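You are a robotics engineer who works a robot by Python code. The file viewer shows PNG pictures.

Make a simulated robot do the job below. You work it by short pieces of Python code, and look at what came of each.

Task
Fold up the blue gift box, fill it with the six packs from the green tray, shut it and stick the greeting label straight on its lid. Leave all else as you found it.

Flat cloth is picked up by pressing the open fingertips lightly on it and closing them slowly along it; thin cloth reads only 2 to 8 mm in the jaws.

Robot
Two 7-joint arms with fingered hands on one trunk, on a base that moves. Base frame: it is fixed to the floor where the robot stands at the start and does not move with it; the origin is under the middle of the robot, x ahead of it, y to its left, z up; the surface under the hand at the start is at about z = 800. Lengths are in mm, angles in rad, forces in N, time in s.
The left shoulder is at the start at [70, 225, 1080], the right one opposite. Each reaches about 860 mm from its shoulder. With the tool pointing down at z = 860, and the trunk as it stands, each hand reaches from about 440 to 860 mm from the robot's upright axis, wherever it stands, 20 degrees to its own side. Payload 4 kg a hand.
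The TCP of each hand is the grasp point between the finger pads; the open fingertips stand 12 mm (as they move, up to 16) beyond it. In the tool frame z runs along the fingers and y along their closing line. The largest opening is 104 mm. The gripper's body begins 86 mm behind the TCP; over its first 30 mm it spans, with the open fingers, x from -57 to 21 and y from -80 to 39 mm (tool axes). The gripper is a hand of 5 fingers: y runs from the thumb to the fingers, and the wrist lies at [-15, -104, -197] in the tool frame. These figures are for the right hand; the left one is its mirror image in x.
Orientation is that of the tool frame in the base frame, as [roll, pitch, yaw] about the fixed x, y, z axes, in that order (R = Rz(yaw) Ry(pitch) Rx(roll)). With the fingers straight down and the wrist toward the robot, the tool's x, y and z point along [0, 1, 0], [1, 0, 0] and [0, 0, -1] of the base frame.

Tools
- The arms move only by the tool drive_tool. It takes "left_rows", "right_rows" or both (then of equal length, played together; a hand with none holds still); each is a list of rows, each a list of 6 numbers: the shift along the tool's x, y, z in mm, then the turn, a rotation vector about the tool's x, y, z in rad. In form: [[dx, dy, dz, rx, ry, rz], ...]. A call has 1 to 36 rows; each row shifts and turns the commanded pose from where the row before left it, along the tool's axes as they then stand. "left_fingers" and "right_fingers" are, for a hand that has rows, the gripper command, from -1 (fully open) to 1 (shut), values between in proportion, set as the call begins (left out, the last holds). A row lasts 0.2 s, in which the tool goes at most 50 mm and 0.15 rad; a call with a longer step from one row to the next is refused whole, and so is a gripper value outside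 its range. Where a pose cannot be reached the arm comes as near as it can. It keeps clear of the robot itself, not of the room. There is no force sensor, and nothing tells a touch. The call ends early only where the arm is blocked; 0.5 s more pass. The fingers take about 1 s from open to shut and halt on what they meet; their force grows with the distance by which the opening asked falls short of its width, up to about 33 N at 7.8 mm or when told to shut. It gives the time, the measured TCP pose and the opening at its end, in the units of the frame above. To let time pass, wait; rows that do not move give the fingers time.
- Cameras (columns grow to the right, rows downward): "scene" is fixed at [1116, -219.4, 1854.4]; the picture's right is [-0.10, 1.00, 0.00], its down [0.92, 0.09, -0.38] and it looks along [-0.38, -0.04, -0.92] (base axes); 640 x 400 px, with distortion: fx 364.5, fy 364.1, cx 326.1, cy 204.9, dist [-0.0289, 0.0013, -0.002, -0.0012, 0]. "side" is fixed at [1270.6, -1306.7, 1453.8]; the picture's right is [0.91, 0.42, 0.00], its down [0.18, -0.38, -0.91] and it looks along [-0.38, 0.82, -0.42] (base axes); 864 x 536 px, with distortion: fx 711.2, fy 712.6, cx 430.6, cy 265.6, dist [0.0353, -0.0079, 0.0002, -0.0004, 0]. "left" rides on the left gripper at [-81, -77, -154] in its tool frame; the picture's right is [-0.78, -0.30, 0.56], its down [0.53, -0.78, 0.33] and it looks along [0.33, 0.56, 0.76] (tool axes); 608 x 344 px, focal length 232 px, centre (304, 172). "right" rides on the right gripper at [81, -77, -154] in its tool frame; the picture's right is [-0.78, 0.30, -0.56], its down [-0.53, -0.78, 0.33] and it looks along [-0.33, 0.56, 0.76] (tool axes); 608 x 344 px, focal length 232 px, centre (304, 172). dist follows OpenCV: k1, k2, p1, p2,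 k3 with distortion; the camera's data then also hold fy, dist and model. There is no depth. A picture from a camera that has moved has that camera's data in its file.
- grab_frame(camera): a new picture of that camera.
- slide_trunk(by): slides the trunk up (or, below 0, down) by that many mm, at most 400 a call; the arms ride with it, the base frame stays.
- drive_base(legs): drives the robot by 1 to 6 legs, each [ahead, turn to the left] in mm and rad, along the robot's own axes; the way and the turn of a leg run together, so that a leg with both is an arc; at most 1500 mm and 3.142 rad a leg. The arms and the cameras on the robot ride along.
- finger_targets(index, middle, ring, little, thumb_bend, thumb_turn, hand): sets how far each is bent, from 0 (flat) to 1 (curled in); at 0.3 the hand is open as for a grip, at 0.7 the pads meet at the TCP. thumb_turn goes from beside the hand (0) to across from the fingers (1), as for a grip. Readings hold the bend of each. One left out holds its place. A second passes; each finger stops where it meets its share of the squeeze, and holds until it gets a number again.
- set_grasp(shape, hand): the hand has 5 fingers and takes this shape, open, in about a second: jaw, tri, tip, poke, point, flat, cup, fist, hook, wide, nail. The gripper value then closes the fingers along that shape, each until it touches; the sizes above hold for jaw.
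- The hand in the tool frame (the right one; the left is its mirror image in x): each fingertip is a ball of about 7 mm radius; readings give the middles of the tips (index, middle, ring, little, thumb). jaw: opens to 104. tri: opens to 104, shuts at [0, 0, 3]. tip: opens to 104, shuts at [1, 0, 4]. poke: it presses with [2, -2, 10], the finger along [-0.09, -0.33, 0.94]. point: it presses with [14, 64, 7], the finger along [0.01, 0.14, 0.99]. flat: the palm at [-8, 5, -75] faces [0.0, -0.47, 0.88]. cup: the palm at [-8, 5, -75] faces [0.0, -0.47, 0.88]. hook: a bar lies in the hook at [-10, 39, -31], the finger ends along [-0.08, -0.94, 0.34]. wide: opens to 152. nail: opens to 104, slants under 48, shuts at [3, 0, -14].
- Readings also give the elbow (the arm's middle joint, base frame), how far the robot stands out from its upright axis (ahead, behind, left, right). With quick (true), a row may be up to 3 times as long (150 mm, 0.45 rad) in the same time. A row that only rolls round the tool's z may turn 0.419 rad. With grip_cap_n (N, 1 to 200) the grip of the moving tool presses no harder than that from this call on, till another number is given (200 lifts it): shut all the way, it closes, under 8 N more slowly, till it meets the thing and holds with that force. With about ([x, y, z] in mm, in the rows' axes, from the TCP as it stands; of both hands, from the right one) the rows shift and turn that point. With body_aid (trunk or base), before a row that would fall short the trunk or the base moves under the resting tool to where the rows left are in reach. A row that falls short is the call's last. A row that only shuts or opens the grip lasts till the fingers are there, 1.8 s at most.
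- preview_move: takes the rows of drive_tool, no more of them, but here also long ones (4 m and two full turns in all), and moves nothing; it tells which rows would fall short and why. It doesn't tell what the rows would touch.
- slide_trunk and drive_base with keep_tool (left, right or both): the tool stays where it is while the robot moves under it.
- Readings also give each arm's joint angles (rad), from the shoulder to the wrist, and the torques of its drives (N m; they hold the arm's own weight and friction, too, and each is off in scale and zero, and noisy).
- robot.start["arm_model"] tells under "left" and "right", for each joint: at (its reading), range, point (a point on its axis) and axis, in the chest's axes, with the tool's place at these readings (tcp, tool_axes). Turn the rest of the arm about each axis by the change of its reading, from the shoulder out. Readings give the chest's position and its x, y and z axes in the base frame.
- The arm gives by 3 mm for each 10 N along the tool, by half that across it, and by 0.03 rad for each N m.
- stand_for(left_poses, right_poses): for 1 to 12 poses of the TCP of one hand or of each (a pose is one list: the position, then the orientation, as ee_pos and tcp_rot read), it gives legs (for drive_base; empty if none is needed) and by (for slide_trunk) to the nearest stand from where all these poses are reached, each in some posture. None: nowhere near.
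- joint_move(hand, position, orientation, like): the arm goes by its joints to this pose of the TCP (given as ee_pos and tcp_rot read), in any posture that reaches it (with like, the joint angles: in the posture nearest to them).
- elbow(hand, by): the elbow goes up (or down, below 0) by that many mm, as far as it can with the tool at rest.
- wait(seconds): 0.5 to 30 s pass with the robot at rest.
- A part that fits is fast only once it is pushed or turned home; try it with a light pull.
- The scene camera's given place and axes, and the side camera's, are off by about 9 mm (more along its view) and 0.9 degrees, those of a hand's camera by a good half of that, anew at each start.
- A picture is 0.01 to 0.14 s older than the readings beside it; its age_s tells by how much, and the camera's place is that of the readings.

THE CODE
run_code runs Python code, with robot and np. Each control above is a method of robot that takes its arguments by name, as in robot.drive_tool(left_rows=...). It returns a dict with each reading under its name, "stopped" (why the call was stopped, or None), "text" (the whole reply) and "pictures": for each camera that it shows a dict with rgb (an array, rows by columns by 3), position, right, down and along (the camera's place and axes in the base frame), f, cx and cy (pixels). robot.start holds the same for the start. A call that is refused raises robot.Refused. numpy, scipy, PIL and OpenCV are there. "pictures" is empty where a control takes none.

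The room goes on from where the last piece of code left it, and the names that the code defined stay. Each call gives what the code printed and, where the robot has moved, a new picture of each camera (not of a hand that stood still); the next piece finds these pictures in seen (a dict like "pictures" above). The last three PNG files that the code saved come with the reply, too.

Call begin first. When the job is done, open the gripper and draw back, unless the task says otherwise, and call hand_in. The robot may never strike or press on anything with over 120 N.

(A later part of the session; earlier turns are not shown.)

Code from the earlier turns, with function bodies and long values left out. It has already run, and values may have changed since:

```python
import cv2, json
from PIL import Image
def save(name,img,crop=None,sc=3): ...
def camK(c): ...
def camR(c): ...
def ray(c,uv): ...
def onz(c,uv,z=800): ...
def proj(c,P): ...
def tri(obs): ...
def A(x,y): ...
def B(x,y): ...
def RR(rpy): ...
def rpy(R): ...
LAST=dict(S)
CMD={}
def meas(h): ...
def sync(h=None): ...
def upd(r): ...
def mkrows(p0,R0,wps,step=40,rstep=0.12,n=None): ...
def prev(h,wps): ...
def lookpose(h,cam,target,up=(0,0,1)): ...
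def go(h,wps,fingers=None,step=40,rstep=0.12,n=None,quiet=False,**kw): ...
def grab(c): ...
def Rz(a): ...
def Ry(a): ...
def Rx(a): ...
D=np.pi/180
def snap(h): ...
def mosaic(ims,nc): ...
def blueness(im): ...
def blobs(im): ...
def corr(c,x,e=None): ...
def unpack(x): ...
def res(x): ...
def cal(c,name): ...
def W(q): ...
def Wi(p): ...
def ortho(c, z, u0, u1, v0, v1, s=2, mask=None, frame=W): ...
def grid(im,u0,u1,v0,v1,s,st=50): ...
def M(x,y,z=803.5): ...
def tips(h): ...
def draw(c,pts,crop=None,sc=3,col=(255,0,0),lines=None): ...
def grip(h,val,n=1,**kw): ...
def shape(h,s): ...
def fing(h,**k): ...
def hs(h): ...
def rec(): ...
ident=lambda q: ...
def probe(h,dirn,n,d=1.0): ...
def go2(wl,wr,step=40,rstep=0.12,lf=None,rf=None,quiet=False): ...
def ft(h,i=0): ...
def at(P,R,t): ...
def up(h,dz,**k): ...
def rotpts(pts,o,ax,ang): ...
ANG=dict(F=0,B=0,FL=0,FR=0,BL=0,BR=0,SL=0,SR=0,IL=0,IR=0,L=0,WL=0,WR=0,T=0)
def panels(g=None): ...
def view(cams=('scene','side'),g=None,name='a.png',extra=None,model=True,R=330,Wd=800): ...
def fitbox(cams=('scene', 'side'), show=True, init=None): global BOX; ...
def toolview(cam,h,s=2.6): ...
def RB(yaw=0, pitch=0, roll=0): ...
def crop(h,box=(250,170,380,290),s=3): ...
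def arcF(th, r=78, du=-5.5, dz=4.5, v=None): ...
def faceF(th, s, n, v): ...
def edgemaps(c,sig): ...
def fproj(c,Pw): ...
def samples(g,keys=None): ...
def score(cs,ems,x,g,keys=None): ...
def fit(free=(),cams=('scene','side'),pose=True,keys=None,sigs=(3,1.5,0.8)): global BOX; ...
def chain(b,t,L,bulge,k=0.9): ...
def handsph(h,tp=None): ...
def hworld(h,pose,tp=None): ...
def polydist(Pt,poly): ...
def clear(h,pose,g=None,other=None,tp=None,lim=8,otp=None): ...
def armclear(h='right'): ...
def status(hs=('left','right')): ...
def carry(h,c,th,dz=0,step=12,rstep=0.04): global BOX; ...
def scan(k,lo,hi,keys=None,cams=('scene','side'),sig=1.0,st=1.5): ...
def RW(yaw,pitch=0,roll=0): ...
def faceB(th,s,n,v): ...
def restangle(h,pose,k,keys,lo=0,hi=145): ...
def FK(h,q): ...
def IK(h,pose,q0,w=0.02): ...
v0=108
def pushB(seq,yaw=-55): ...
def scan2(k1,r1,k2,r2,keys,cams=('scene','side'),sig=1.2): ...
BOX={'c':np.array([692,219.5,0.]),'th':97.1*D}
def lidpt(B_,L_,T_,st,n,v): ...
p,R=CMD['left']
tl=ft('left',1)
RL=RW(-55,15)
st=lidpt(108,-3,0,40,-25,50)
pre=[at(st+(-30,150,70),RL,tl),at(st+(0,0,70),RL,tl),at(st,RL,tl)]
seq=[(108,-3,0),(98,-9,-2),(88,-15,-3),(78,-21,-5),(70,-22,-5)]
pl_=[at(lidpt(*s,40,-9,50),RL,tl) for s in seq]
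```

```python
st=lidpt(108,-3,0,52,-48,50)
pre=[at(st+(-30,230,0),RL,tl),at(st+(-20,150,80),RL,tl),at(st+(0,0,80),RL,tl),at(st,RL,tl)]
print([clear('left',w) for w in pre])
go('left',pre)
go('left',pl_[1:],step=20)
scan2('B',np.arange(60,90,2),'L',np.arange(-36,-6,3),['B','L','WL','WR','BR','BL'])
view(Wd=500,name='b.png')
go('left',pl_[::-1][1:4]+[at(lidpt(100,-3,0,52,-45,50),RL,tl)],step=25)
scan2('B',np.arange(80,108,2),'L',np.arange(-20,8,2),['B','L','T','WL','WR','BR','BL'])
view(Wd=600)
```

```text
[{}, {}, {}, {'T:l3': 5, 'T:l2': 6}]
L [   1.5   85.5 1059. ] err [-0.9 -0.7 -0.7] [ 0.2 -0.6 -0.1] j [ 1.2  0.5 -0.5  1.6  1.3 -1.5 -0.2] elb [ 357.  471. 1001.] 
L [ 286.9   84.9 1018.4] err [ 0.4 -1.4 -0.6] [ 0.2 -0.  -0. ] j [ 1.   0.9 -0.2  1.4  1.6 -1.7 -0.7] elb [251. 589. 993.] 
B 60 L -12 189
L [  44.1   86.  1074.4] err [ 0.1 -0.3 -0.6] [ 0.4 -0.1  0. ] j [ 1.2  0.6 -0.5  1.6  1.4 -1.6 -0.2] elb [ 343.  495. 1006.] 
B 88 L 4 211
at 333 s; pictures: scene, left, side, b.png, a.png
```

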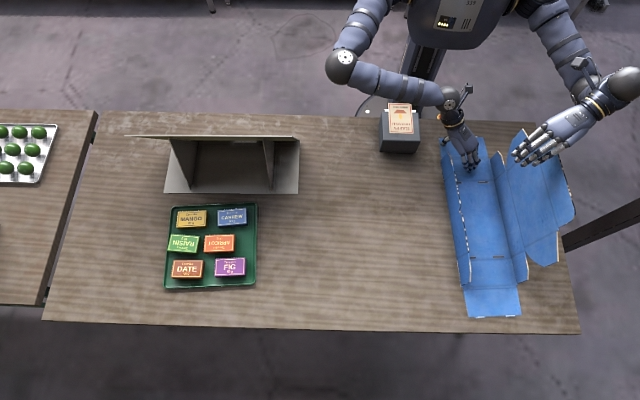

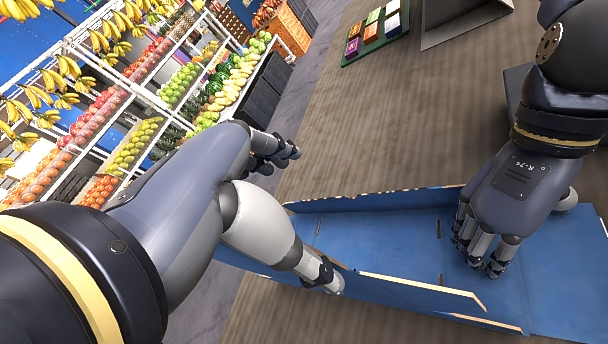

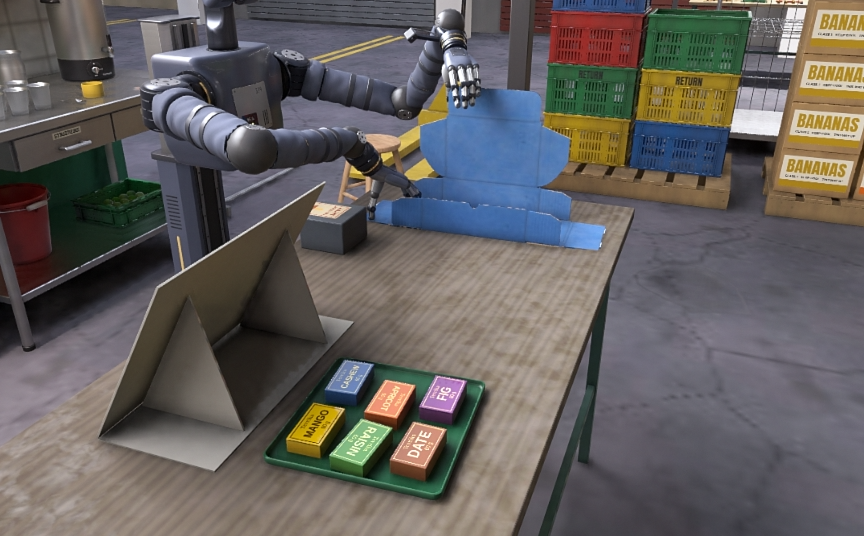

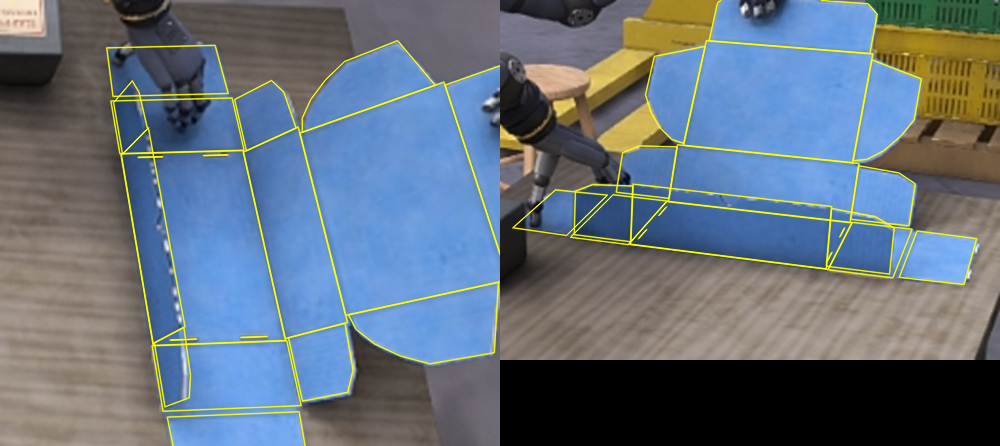

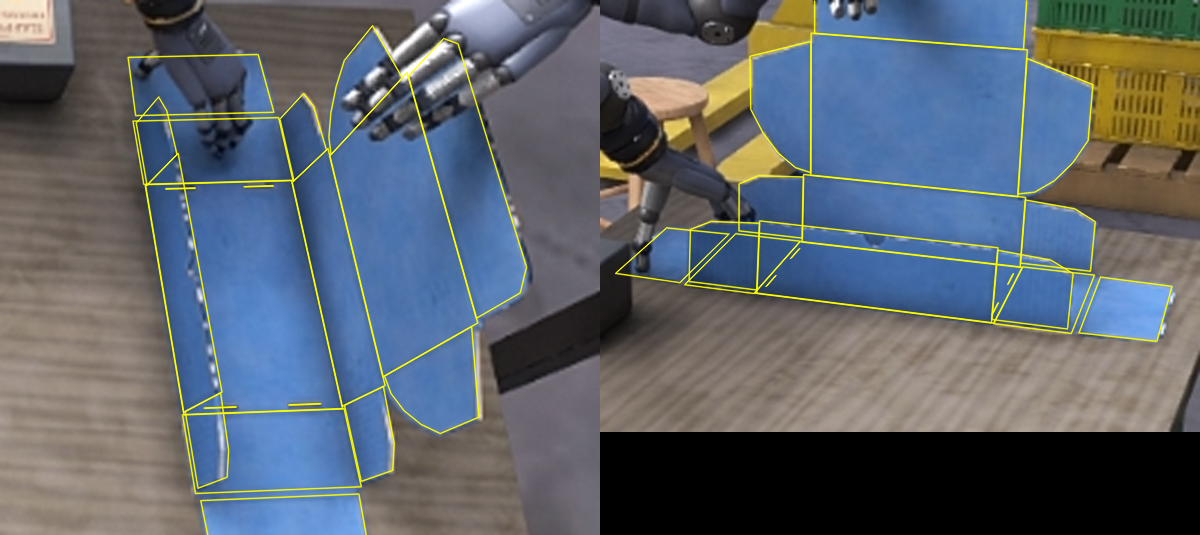

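```python
up('left',70,quiet=True)
go2([(np.array([480,470,1130.]),RW(-40,15))],[(CMD['right'][0]+(0,0,30),CMD['right'][1])],quiet=True)
go('right',[(CMD['right'][0]+(-25,-10,90),CMD['right'][1])],quiet=True)
shape('left','poke');grip('left',1);shape('right','point');grip('right',-1);hs('left');hs('right')
ANG.update(B=88,L=2,F=95);fit(('B','L','F'),('scene','side','right'),sigs=(1.5,.8))
def earpt(k,e,r,n,z):
    # point outside ear k (FL,FR,BL,BR) at ear angle e; r from its hinge, n off its outer face, at height z
    su=-1 if k[0]=='F' else 1;sv=1 if k[1]=='L' else -1;w=ANG[k[0]]*D;t=e*D
    uh=81.5+(z-802.5)/np.tan(w)
    return W((su*(uh-r*np.sin(t)+n*np.cos(t)),sv*(125.5+r*np.cos(t)+n*np.sin(t)),z))
tl=ft('left');tr=ft('right')
holdL=at(W((42,268,804)),RW(-60),tl)
RRt=RW(60,-8)
for k in ('FL','BL'):
    for e,n in ((0,22),(0,9),(30,9),(60,9),(90,9),(115,9)):
        print(k,e,clear('right',at(earpt(k,e,58,n,860),RRt,tr),{k:e,**({'FL':88} if k=='BL' else {})},holdL,lim=6))
r=prev('left',[(holdL[0]+(0,30,150),holdL[1]),holdL])
```

```text
left poke 0.0 [0.71, 0.93, 0.95, 0.96, 1.0, 1.0] [[-2.3, -0.3, 3.0], [9.3, -4.2, -47.3], [24.4, -7.7, -55.8], [37.2, -9.5, -60.8], [-6.7, -2.5, -40.3]]
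right point 0.2 [0.29, 1.0, 1.0, 1.0, 1.0, 0.87] [[13.9, 62.1, 0.1], [-9.8, -7.1, -57.7], [-25.0, -9.7, -61.9], [-37.2, -8.1, -66.4], [18.2, 31.0, -26.8]]
BOX [691.1 218. ] 96.61 {'B': 74.1, 'L': 6.0, 'F': 102.0} 609
FL 0 {'hands i2-palm': 98}
FL 0 {'FL:i2': -1, 'FL:i3': -1, 'hands i2-palm': 87}
FL 30 {'FL:i3': -1, 'FL:i2': 3, 'hands i2-palm': 64}
FL 60 {'FL:i3': 1, 'hands i2-palm': 58}
FL 90 {'FL:i3': 1, 'hands t3-palm': 71}
FL 115 {'FL:i3': 0, 'hands t3-palm': 90}
BL 0 {'WL:i1': -1, 'WL:palm': 0, 'hands t2-palm': -9}
BL 0 {'BL:i3': -1, 'BL:i2': 1, 'WL:i1': 4, 'hands t2-palm': -13}
BL 30 {'BL:i2': -3, 'BL:i3': -3, 'hands t2-palm': -15}
BL 60 {'BL:i2': -4, 'BL:i3': -4, 'hands t3-palm': 9}
BL 90 {'BL:i2': -5, 'BL:i3': -5, 'hands t2-palm': 38}
BL 115 {'BL:i2': -5, 'BL:i3': -5, 'hands t2-palm': 59}
every row is in reach
left fingertips at the last pose, as now bent (base frame): [[421.0, 230.0, 803.0], [429.0, 239.0, 853.0], [441.0, 249.0, 862.0], [450.0, 257.0, 867.0], [415.0, 230.0, 847.0]]
at 344 s; pictures: scene, right, left, side
```

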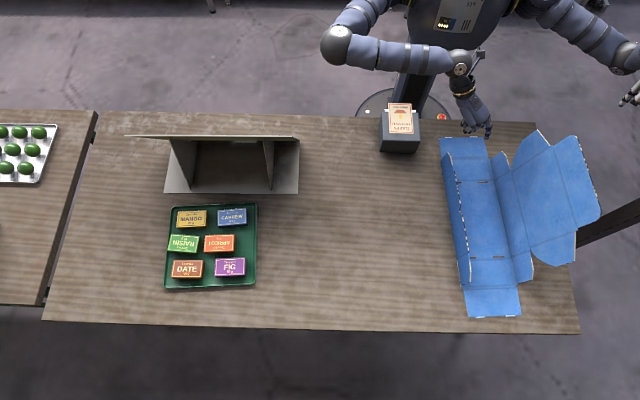

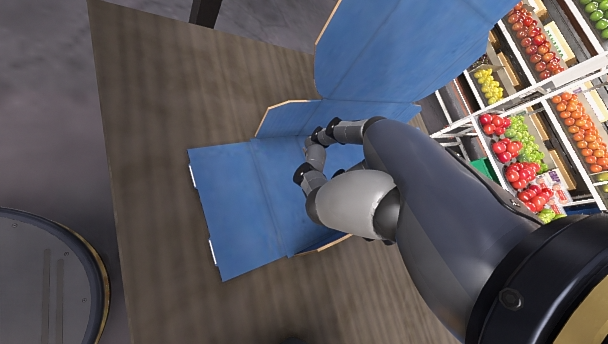

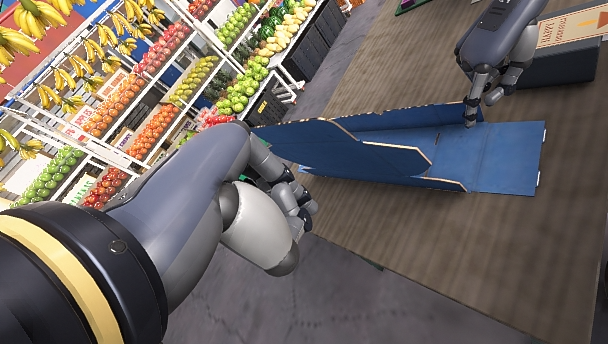

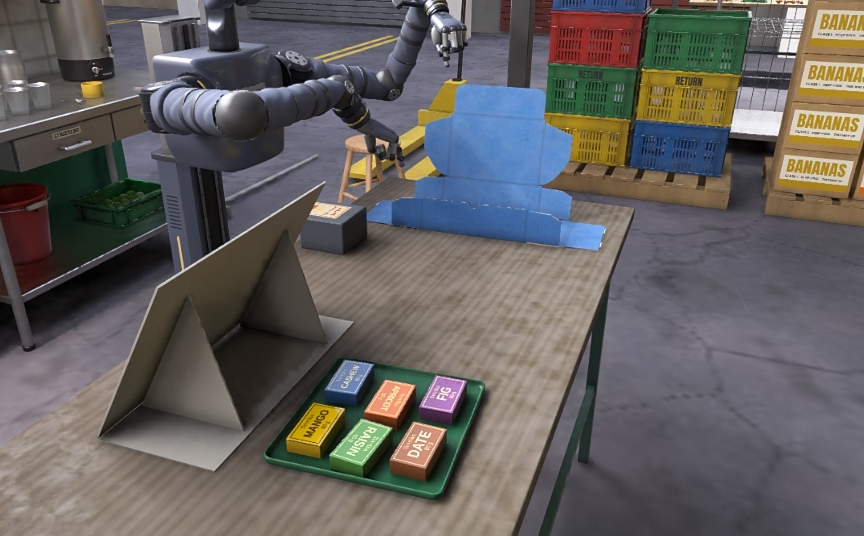

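```python
a=draw(cal(grab('right'),'right'),None,(230,80,400,290),3.4,lines=[W(p) for p in panels().values()])
b=draw(cal(grab('left'),'left'),None,(330,80,560,220),4.5,lines=[W(p) for p in panels().values()])
i0={n:grab(n)['rgb'] for n in('left','right')}
upd(robot.wait(seconds=25))
fit(('B','L','F'),('scene','side','right','left'),sigs=(1.5,.8))
i1={n:grab(n)['rgb'] for n in('left','right')}
for n in i0:
    d=np.abs(cv2.GaussianBlur(i0[n].astype(np.float32),(0,0),1)-cv2.GaussianBlur(i1[n].astype(np.float32),(0,0),1)).max(2);print(n,(d>25).sum())
b=np.pad(b,((0,a.shape[0]-b.shape[0]),(0,0),(0,0)))
Image.fromarray(np.hstack([a,b])).save('a.png')
```

```text
BOX [691.6 217.8] 97.02 {'B': 74.8, 'L': 4.7, 'F': 97.5} 892
left 20
right 334
at 369 s; pictures: scene, side, a.png
```

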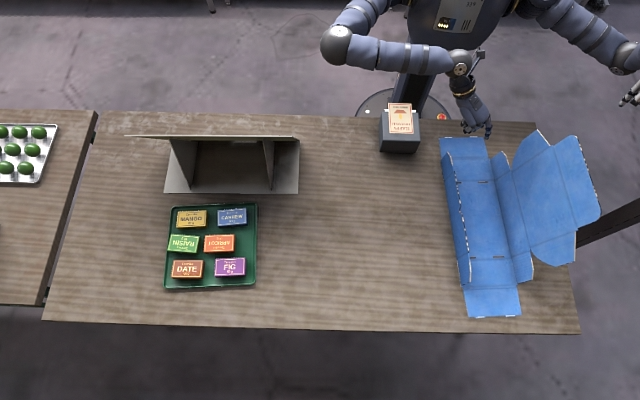

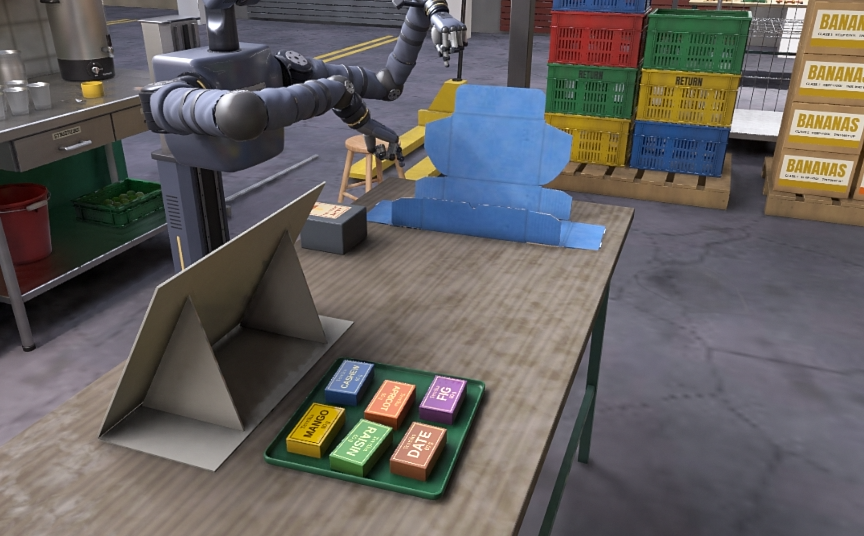

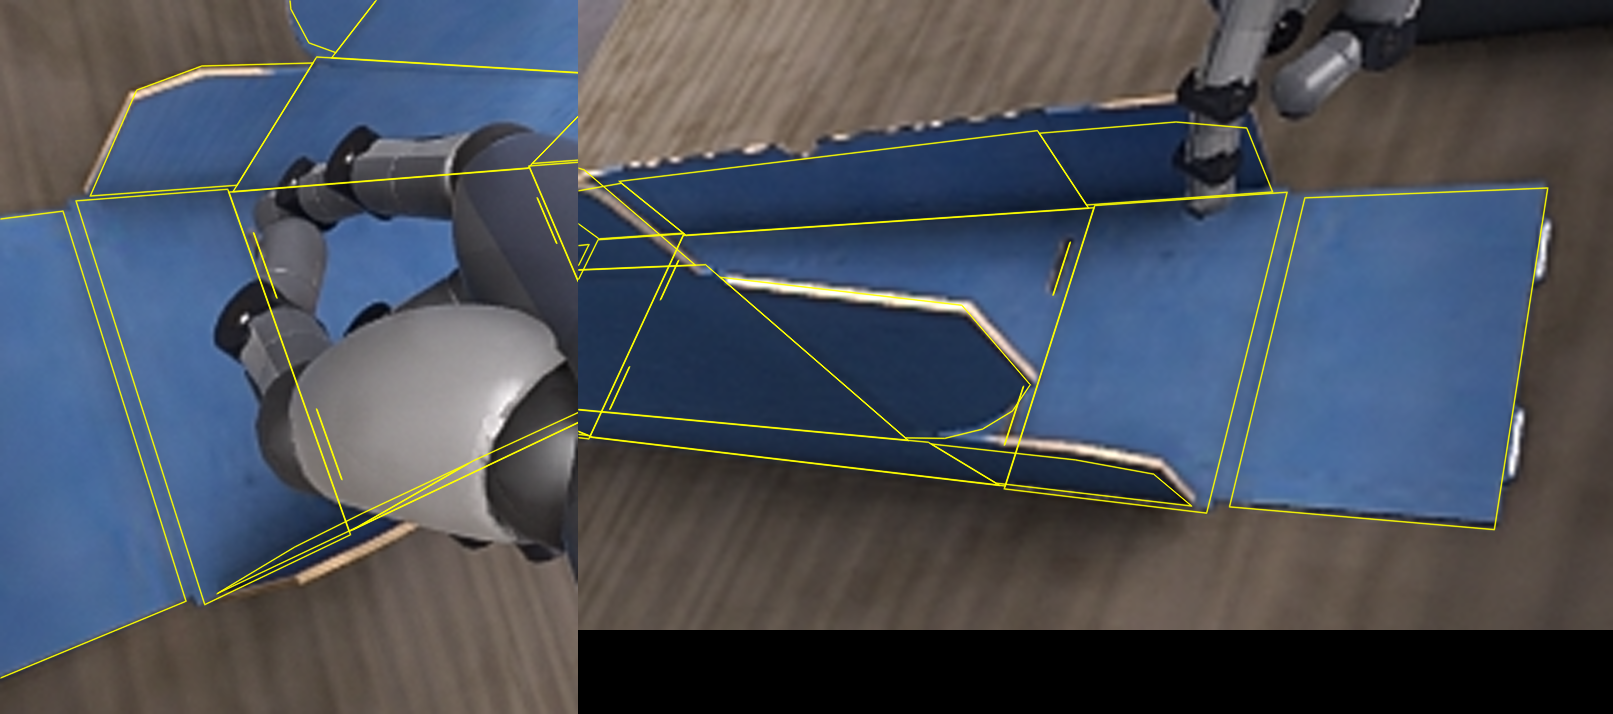

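```python
ANG.update(B=78,L=1,F=95)
shape('left','flat');grip('left',-1);shape('right','jaw');grip('right',-1)
tl=ft('left',0)
RRt=RB(-45);hold=(W((-24,226,804.5)),RRt)
go('right',[(hold[0]+(0,0,100),RRt),(hold[0]+(0,0,28),RRt)],quiet=True);go('right',[hold],step=10)
w=[at(W((240,150,1050)),RW(-50,15),tl),at(W((190,120,900)),RW(-55,15),tl),at(faceB(70,72,12,v0),RW(-55,15),tl)]
print([clear('left',x) for x in w])
go('left',w)
def back_to(t):
    go('left',[at(faceB(a,70,9,v0),RW(-55,p),tl) for a,p in ((80,12),(95,10),(t,6))],step=12)
    print(Wi(tips('left')[:2]).ravel())
    go('left',[at(faceB(a,70,9,v0),RW(-55,p),tl) for a,p in ((95,10),(70,15))],step=8,quiet=True)
    scan2('B',np.arange(78,104,1.5),'L',np.arange(-9,9,1.5),['B','L','T','WL','WR','BR','BL'],('scene','side','right'))
back_to(113)
view(('scene','right'),Wd=600)
```

```text
R [-23.6 224.1 812.5] err [ 0.4 -1.9  8. ] [ 0.8 -1.1 -0. ] j [ 1.5  0.4 -1.7  1.9  0.9 -0.9  0.8] elb [ 385. -234. 1058.] board 177
[{}, {}, {}]
L [199.7 136.7 816.7] err [ 1.  -0.8 -0.5] [ 0.2 -0.1  0. ] j [ 0.3  0.7  0.   1.7  1.4 -1.4 -0.8] elb [172. 538. 858.] 
L [152.6 138.9 836.6] err [ 3.1 -1.7  1. ] [ 0.2 -0.1  0.3] j [ 0.5  0.7 -0.2  1.8  1.2 -1.5 -0.5] elb [215. 527. 868.] 
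[ 64.9 104.3 872.4  66.6  80.8 866.1]
B 79.5 L 0.0 300
at 383 s; pictures: scene, right, left, side, a.png
```

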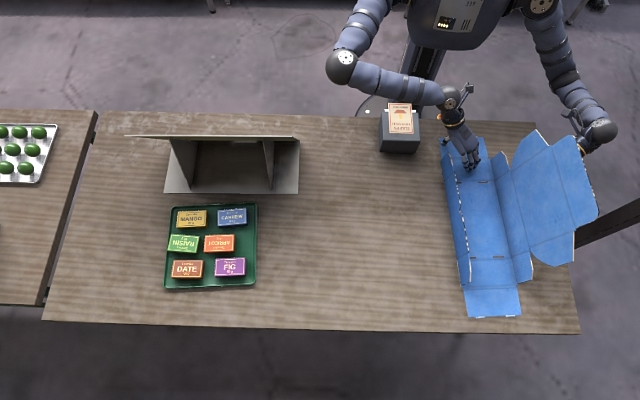

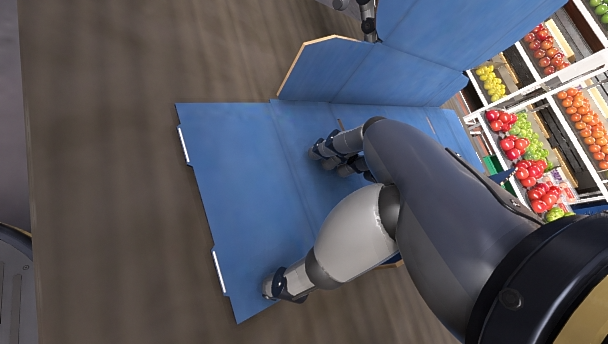

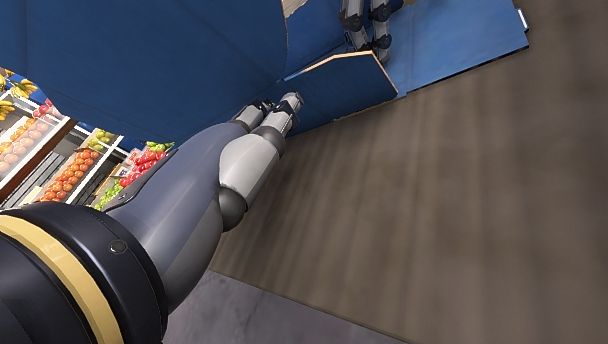

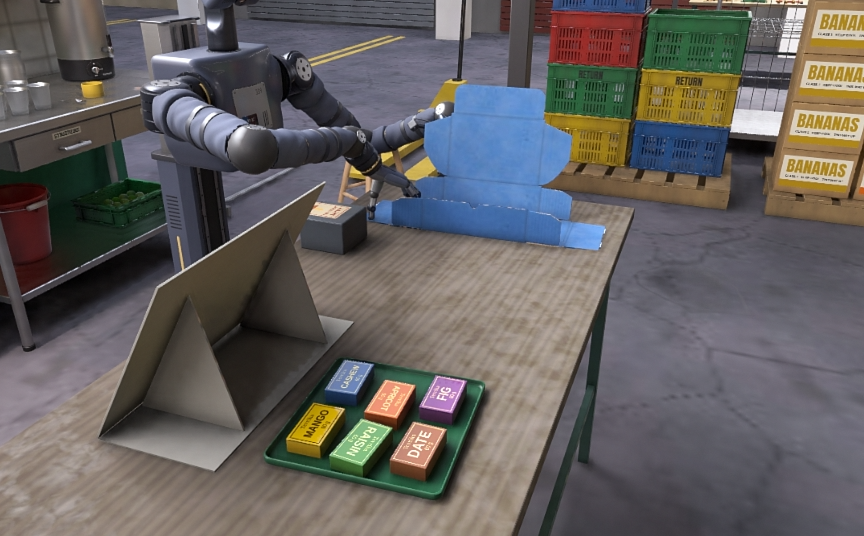

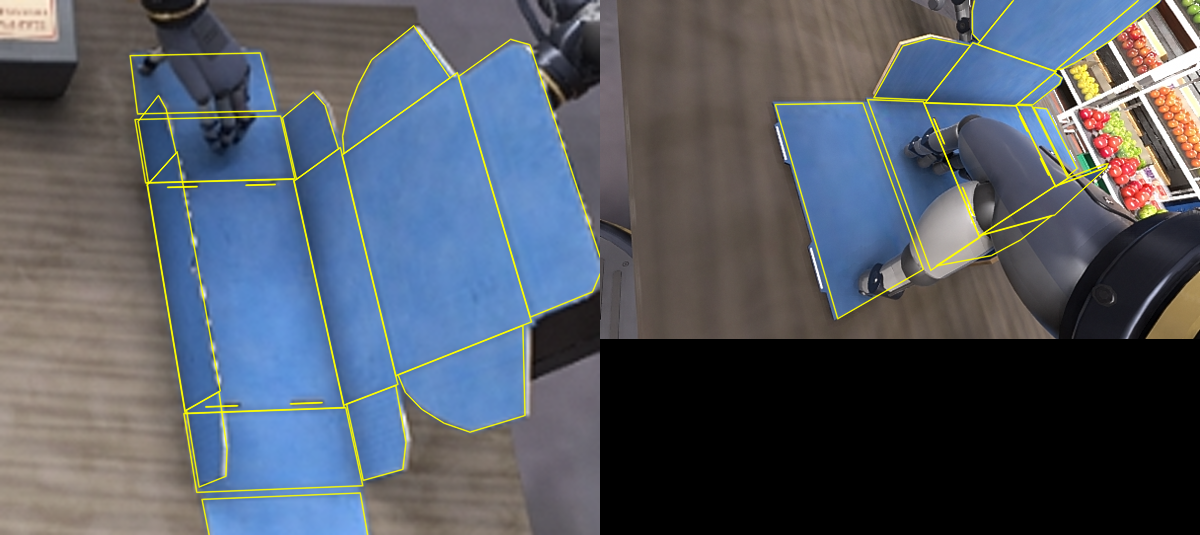

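```python
back_to(122.5)
```

```text
L [140.2 139.5 830.7] err [ 1.6 -1.1 -0.8] [ 0.2 -0.1  0.5] j [ 0.5  0.6 -0.2  1.8  1.2 -1.5 -0.5] elb [215. 523. 865.] 
[ 52.9 106.2 865.8  54.8  79.2 859.8]
B 84.0 L 0.0 298
at 389 s; pictures: scene, side
```

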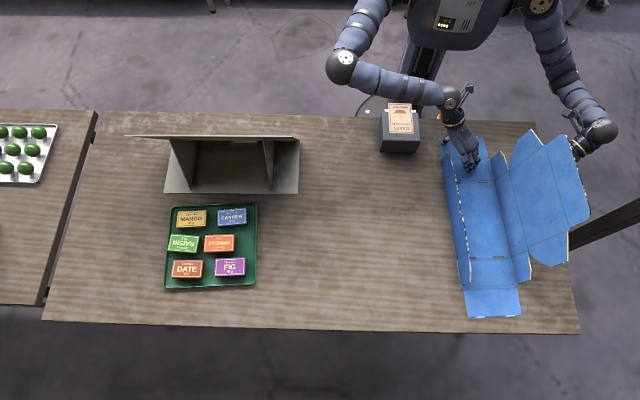

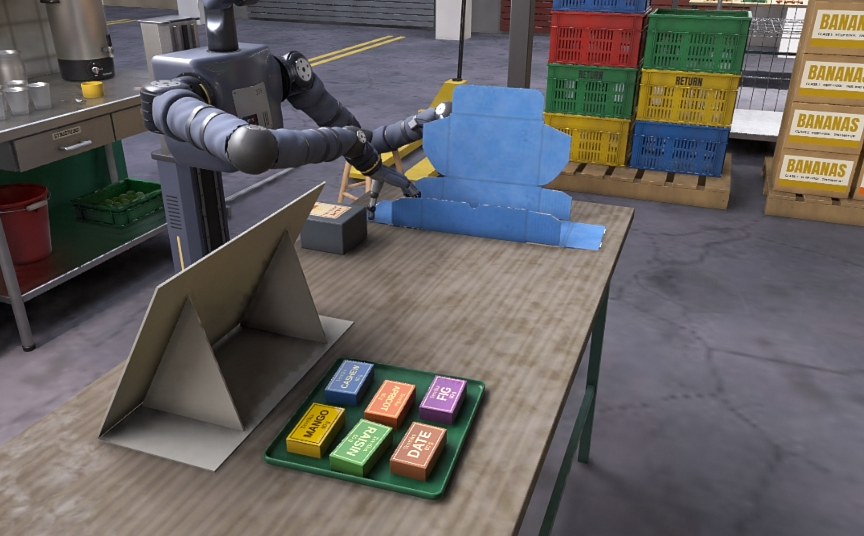

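```python
back_to(127.5)
```

```text
L [134.3 140.  829.9] err [ 1.2 -0.5  1.2] [ 0.2 -0.3  0.2] j [ 0.5  0.6 -0.2  1.8  1.2 -1.5 -0.5] elb [217. 525. 866.] 
[ 45.9 106.3 865.9  49.7  81.6 860.4]
B 85.5 L 4.5 294
at 395 s; pictures: scene, left, side
```

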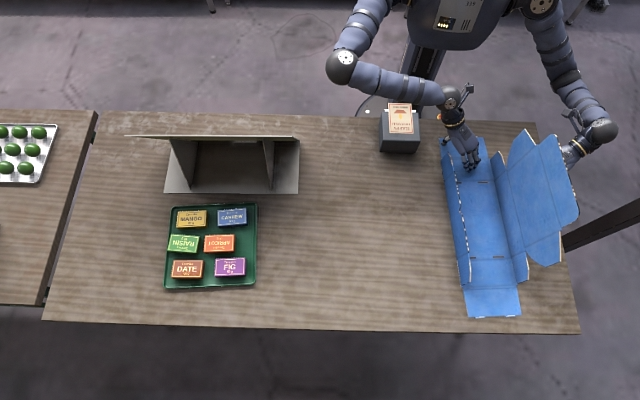

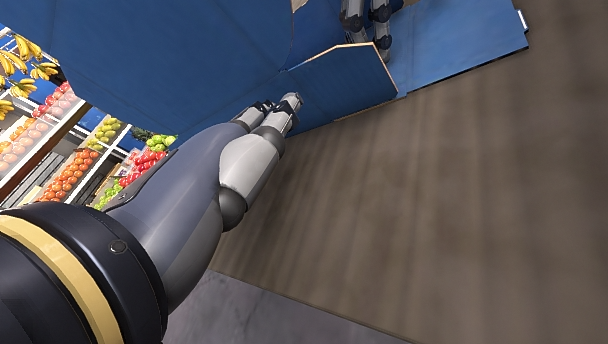

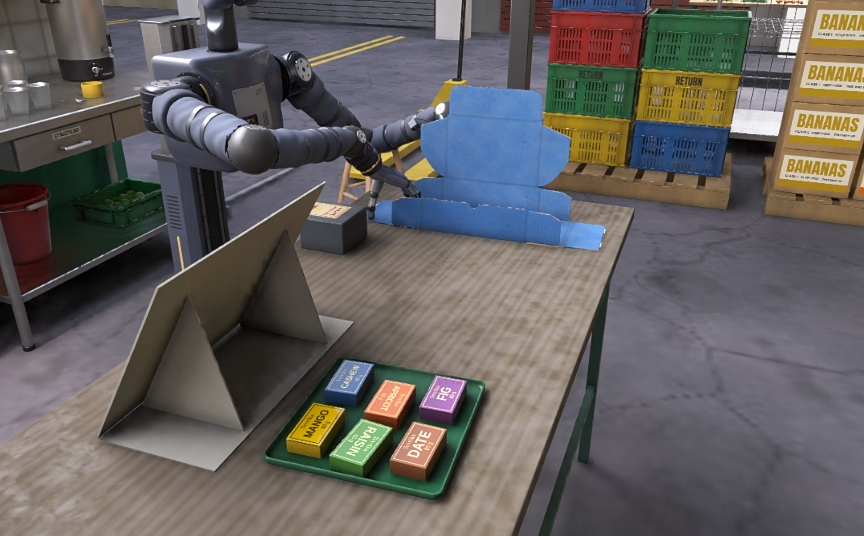

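```python
ANG.update(B=88.5,L=1.5,F=95)
go2([at(W((210,250,900)),RW(-60,5),tl)],[(CMD['right'][0]+(0,0,30),CMD['right'][1])],quiet=True)
go('right',[(CMD['right'][0]+(-25,-10,90),CMD['right'][1])],quiet=True)
shape('right','point');grip('right',-1);hs('right');hs('left')
tr=ft('right');tm=ft('left',1)
holdL=at(W((45,262,801)),RW(-62,0),tm)
print(clear('left',holdL,None,CMD['right'],lim=6))
RRt=RW(55,-8)
for k in ('FL','BL'):
    for e,n in ((0,20),(0,9),(30,9),(60,9),(90,9),(120,9)):
        print(k,e,clear('right',at(earpt(k,e,60,n,858),RRt,tr),{k:e,**({'FL':88} if k=='BL' else {})},holdL,lim=6))
r=prev('left',[(holdL[0]+(0,0,50),holdL[1]),holdL])
r=prev('right',[at(earpt(k,e,60,9,858),RRt,tr) for k in ('FL','BL') for e in (0,60,120)])
```

```text
right point 95.8 [0.3, 1.0, 1.0, 1.0, 1.0, 0.87] [[13.0, 62.3, 0.3], [-9.6, -7.5, -56.7], [-24.8, -10.2, -62.4], [-37.3, -9.3, -67.4], [18.0, 30.8, -25.8]]
left flat 0.0 [0.0, 0.01, 0.0, 0.0, 0.7, 0.0] [[-11.9, 97.1, -26.0], [10.1, 103.8, -15.0], [32.6, 97.0, -23.6], [55.3, 75.8, -36.9], [-39.2, 57.8, -47.3]]
{'IL:m3': -7, 'IL:r3': -1, 'IL:i3': 1, 'IL:m2': 3, 'tab:m3': -6, 'tab:r3': 3, 'tab:i3': 5, 'hands l1-i3': 79}
FL 0 {'hands i3-m3': 157}
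FL 0 {'FL:i2': -2, 'FL:i3': -2, 'hands i3-m3': 148}
FL 30 {'FL:i2': -2, 'FL:i3': -2, 'hands i3-r3': 124}
FL 60 {'FL:i3': -2, 'FL:i2': 0, 'hands i3-l2': 114}
FL 90 {'FL:i3': -2, 'FL:i2': 2, 'hands i3-l2': 121}
FL 120 {'FL:i3': -1, 'FL:i2': 3, 'hands i3-l2': 147}
BL 0 {'WL:palm': -6, 'WL:m1': -4, 'WL:i1': 3, 'hands t3-l1': 21}
BL 0 {'BL:i3': 1, 'BL:i2': 2, 'WL:palm': 2, 'WL:i1': 4, 'hands t3-l1': 25}
BL 30 {'BL:i2': 0, 'BL:i3': 0, 'hands i3-l2': 38}
BL 60 {'BL:i2': -3, 'BL:i3': -3, 'hands i3-l2': 66}
BL 90 {'BL:i2': -4, 'BL:i3': -4, 'hands i3-l2': 96}
BL 120 {'BL:i2': -5, 'BL:i3': -5, 'hands t3-l2': 119}
every row is in reach
left fingertips at the last pose, as now bent (base frame): [[405.0, 228.0, 810.0], [427.0, 233.0, 801.0], [444.0, 249.0, 810.0], [454.0, 278.0, 823.0], [361.0, 250.0, 833.0]]
every row is in reach
right fingertips at the last pose, as now bent (base frame): [[586.0, 231.0, 859.0], [570.0, 169.0, 925.0], [581.0, 158.0, 930.0], [591.0, 152.0, 935.0], [566.0, 212.0, 889.0]]
at 402 s; pictures: scene, right, left, side
```

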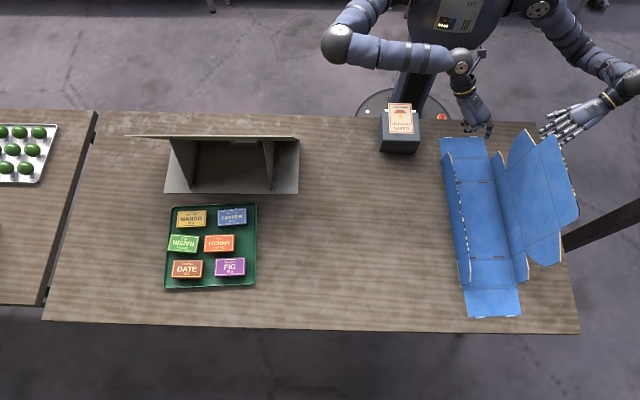

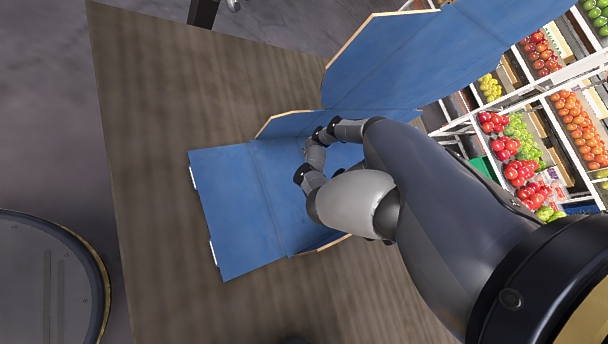

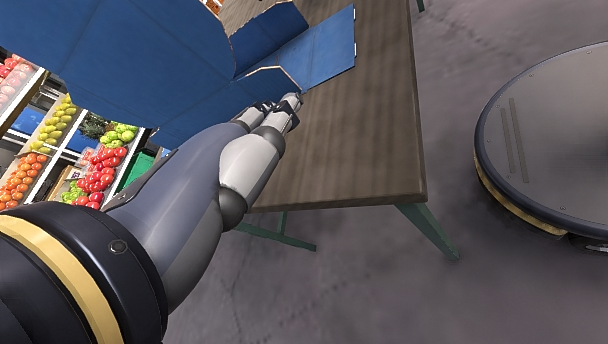

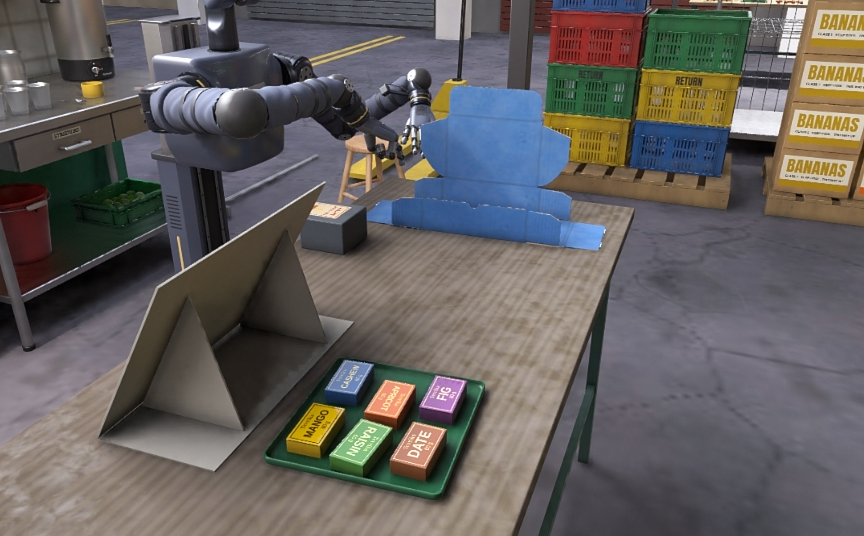

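```python
def ear(h,k,R,t,emax,e0=0,r=57,z=860,n=9,lift=True):
    if lift:
        s=at(earpt(k,e0,r,24,z),R,t)
        go(h,[(s[0]+(0,0,50),R)],quiet=True);go(h,[s],step=20,quiet=True)
    es=list(np.arange(e0,emax-5,15))+[emax]
    go(h,[at(earpt(k,e,r,n,z),R,t) for e in es],step=10)
    scan(k,emax-20,emax+20,None,('scene','side',h),st=2)
    go(h,[at(earpt(k,e,r,n,z),R,t) for e in (emax-15,emax-30,emax-45,max(emax-60,55))],step=10,quiet=True)
    scan(k,emax-55,emax,None,('scene','side','left','right'))
go('left',[(holdL[0]+(0,0,50),holdL[1])],quiet=True);go('left',[holdL],step=12);print(Wi(tips('left')[:3]))
print(clear('right',at(earpt('FL',0,57,24,860),RRt,tr),lim=20))
ear('right','FL',RRt,tr,115)
view(('scene','side','left','right'),Wd=600,R=250)
```

```text
L [139.2 306.4 787.2] err [ 0.9 -2.2  1.2] [-0.3 -0.8  0.1] j [-0.   0.8 -0.   2.3  1.2 -1.4 -0.5] elb [ 85. 562. 860.] 
[[ 44.6 282.8 814.2]
 [ 43.7 259.  808.3]
 [ 60.7 241.3 812.2]]
{'FL:i2': 12, 'FL:i3': 12}
R [-76.2 141.3 870. ] err [-0.7  0.1  1. ] [ 0.1 -0.2  0. ] j [ 1.6  0.4 -1.6  1.5  1.5 -1.   0.2] elb [ 389. -224. 1100.] board 195
FL [(109.0, 14)]
FL [(87.0, 16), (96.0, 15), (102.0, 13)]
at 414 s; pictures: scene, right, left, side, a.png
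```

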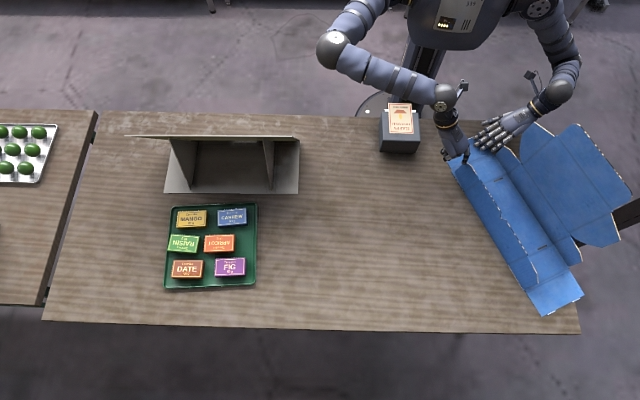

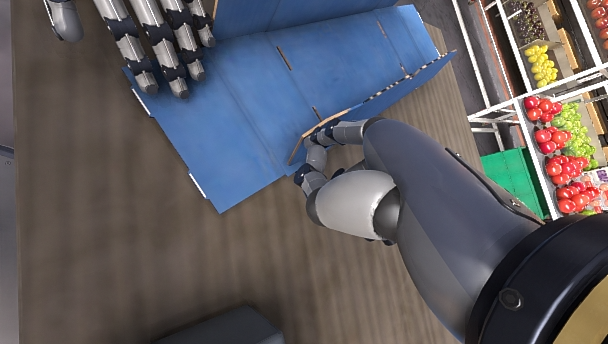

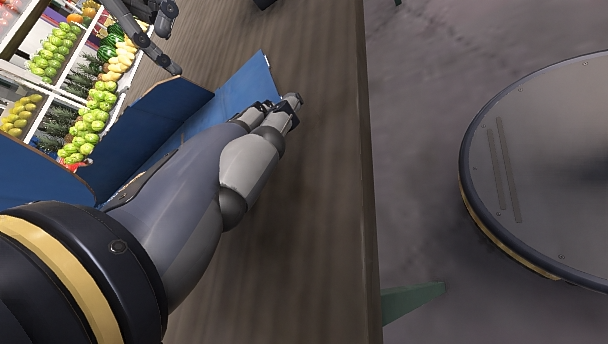

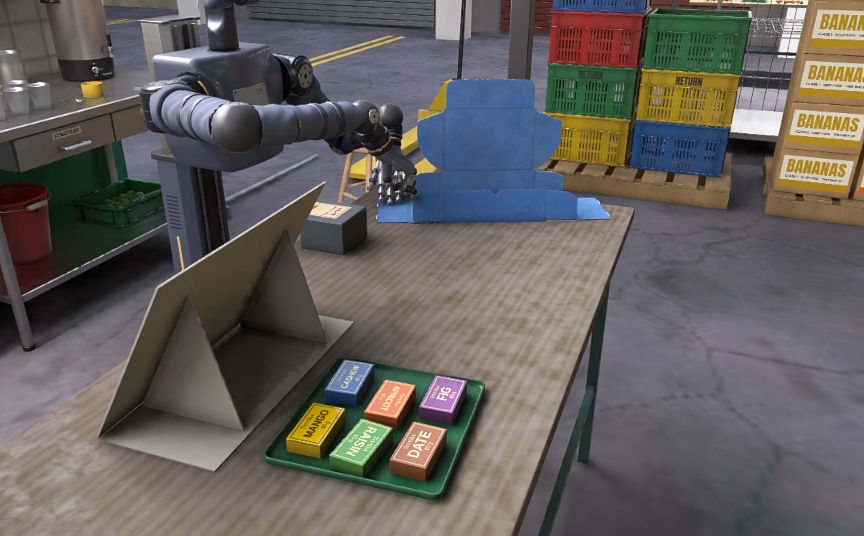

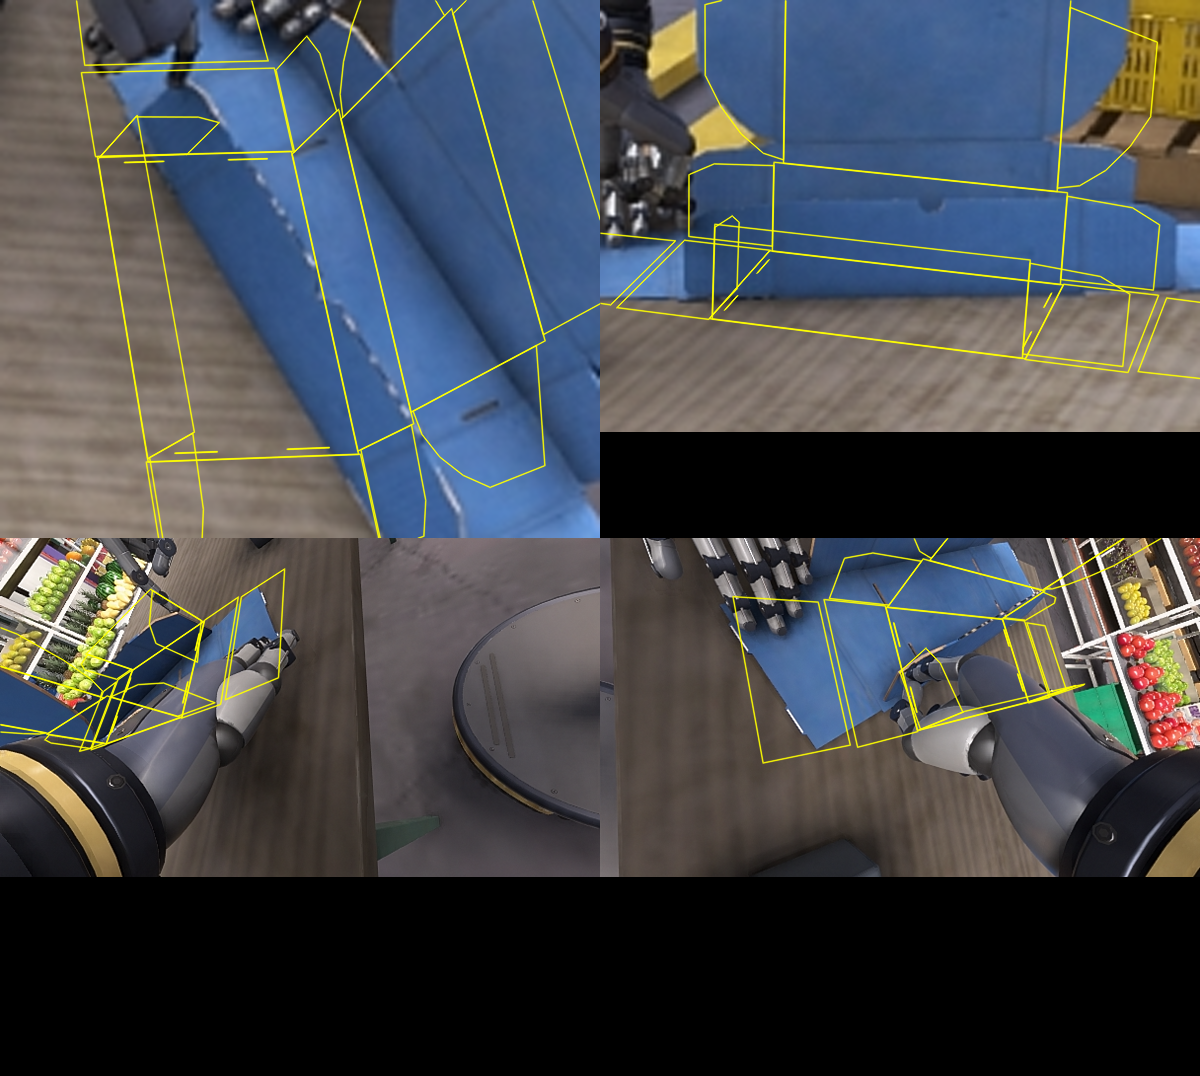

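```python
p,R=CMD['right'];go('right',[(p+(-10,-15,0),R),(p+(-10,-15,110),R)],step=20,quiet=True)
p,R=CMD['left'];go('left',[(p+(0,0,30),R),(p+(-60,10,60),R),(p+(-40,80,200),Rz(20*D)@R)],step=25,quiet=True)
c=cal(grab('scene'),'scene');q=onz(c,[(541,315),(584,294)],803);print(q)
d=q[1]-q[0];th=np.arctan2(d[1],d[0]);BOX={'c':np.array([0,0,0.]),'th':th};BOX['c']=q.mean(0)-W((0,-289.5,803));print(BOX)
ANG.update(FL=0,F=95,B=88.5,L=1.5)
fit((),sigs=(4,2,1));scan('FL',-10,60);view(Wd=600)
```

```text
[[967.  386.1 803. ]
 [897.7 520.1 803. ]]
{'c': array([675.1, 320.3,   0. ]), 'th': np.float64(2.0476016507250137)}
BOX [679.7 317. ] 117.9 {} 579
FL [(-1.0, 31)]
at 417 s; pictures: scene, right, left, side, a.png
```

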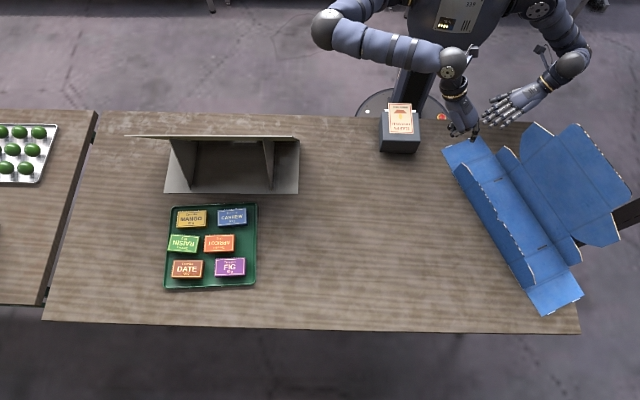

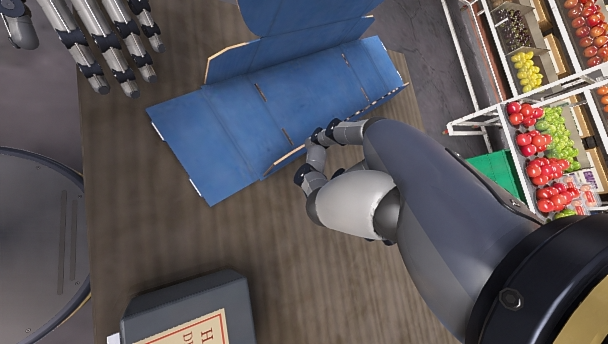

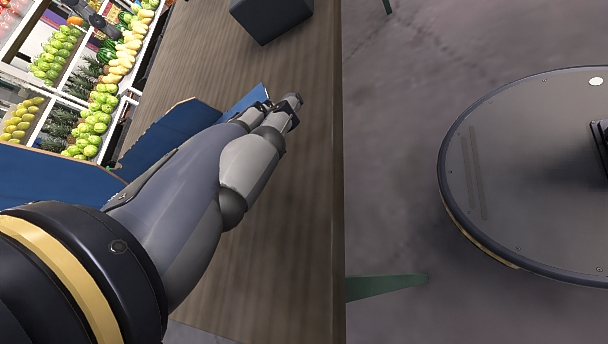

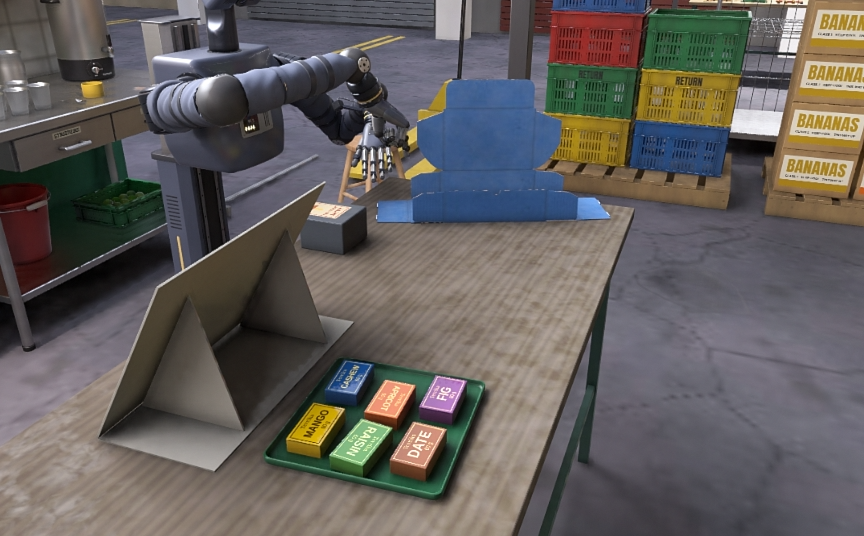

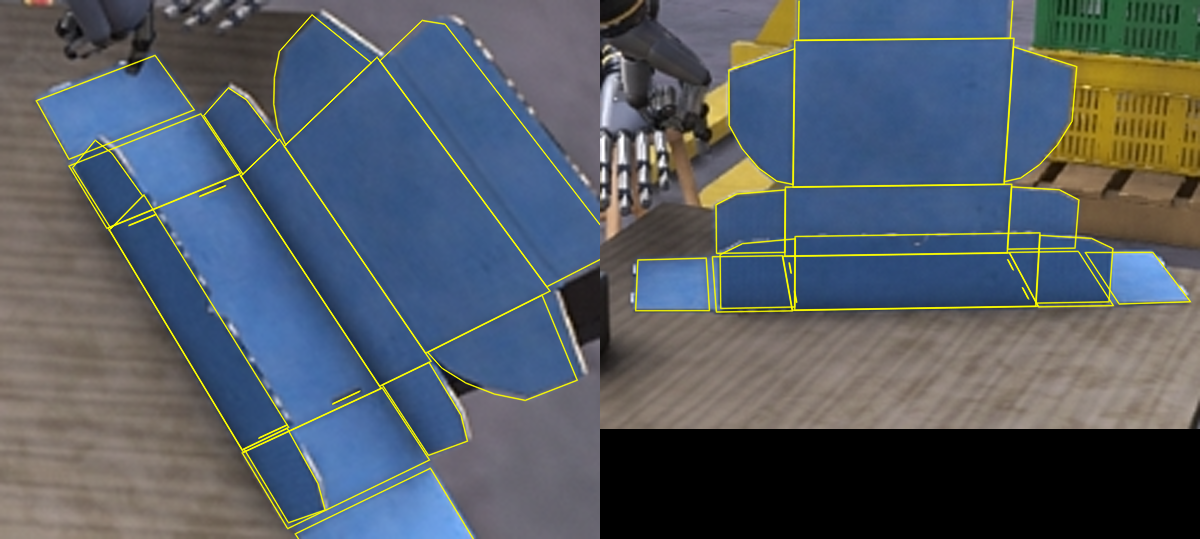

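```python
p,R=CMD['left'];print(p,rpy(R))
w=[(np.array([300,520,1000.]),RW(-20,10)),(np.array([330,600,980.]),RW(0,15))]
r=prev('left',w);go('left',w)
shape('right','jaw');grip('right',0.1)
upd(robot.drive_base(legs=[[108,0]]));sync();print(LAST['robot x, y, heading']);status()
fit(('B','L'),sigs=(2,1))
RRt=RB(0);g=(W((-78,60,866)),RRt)
save_=dict(BOX);wp=[]
for c,th in (((690,250),100),((690,200),65),((675,165),30),((655,145),-8)):
    BOX={'c':np.array([*c,0.]),'th':th*D};wp.append((W((-78,60,866)),RB(0)))
BOX=save_
r=prev('right',[(g[0]+(0,0,70),RRt),g]+wp)
```

```text
[328.4 397.4 986. ] [3.1 0.  0.8]
every row is in reach
left fingertips at the last pose, as now bent (base frame): [[467.0, 476.0, 886.0], [484.0, 493.0, 882.0], [484.0, 518.0, 885.0], [468.0, 547.0, 892.0], [416.0, 465.0, 897.0]]
L [312.  163.6 836.8] err [-101.8  -13.1 -143.2] [  0.1   0.3 -20.1] j [-0.4  0.6  0.8  2.2  1.2 -1.3 -0.4] elb [-10. 521. 843.] 
[111.2, 101.1, -0.001]
L [260.   66.5 837. ] err [0. 0. 0.] [0. 0. 0.] j [-0.4  0.6  0.8  2.2  1.2 -1.3 -0.4] elb [103. 526. 842.] 
R [-166.8  173.2  977.8] err [0. 0. 0.] [0. 0. 0.] j [ 1.8  0.5 -1.6  1.8  1.6 -1.2  0.4] elb [ 470. -272. 1163.] board 137
BOX [680.6 317.4] 118.03 {'B': 87.5, 'L': -0.1} 577
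every row is in reach
right fingertips at the last pose, as now bent (base frame): [[617.0, 219.0, 863.0], [614.0, 202.0, 863.0], [612.0, 186.0, 867.0], [611.0, 171.0, 880.0], [555.0, 221.0, 864.0]]
at 423 s; pictures: scene, right, left, side
```

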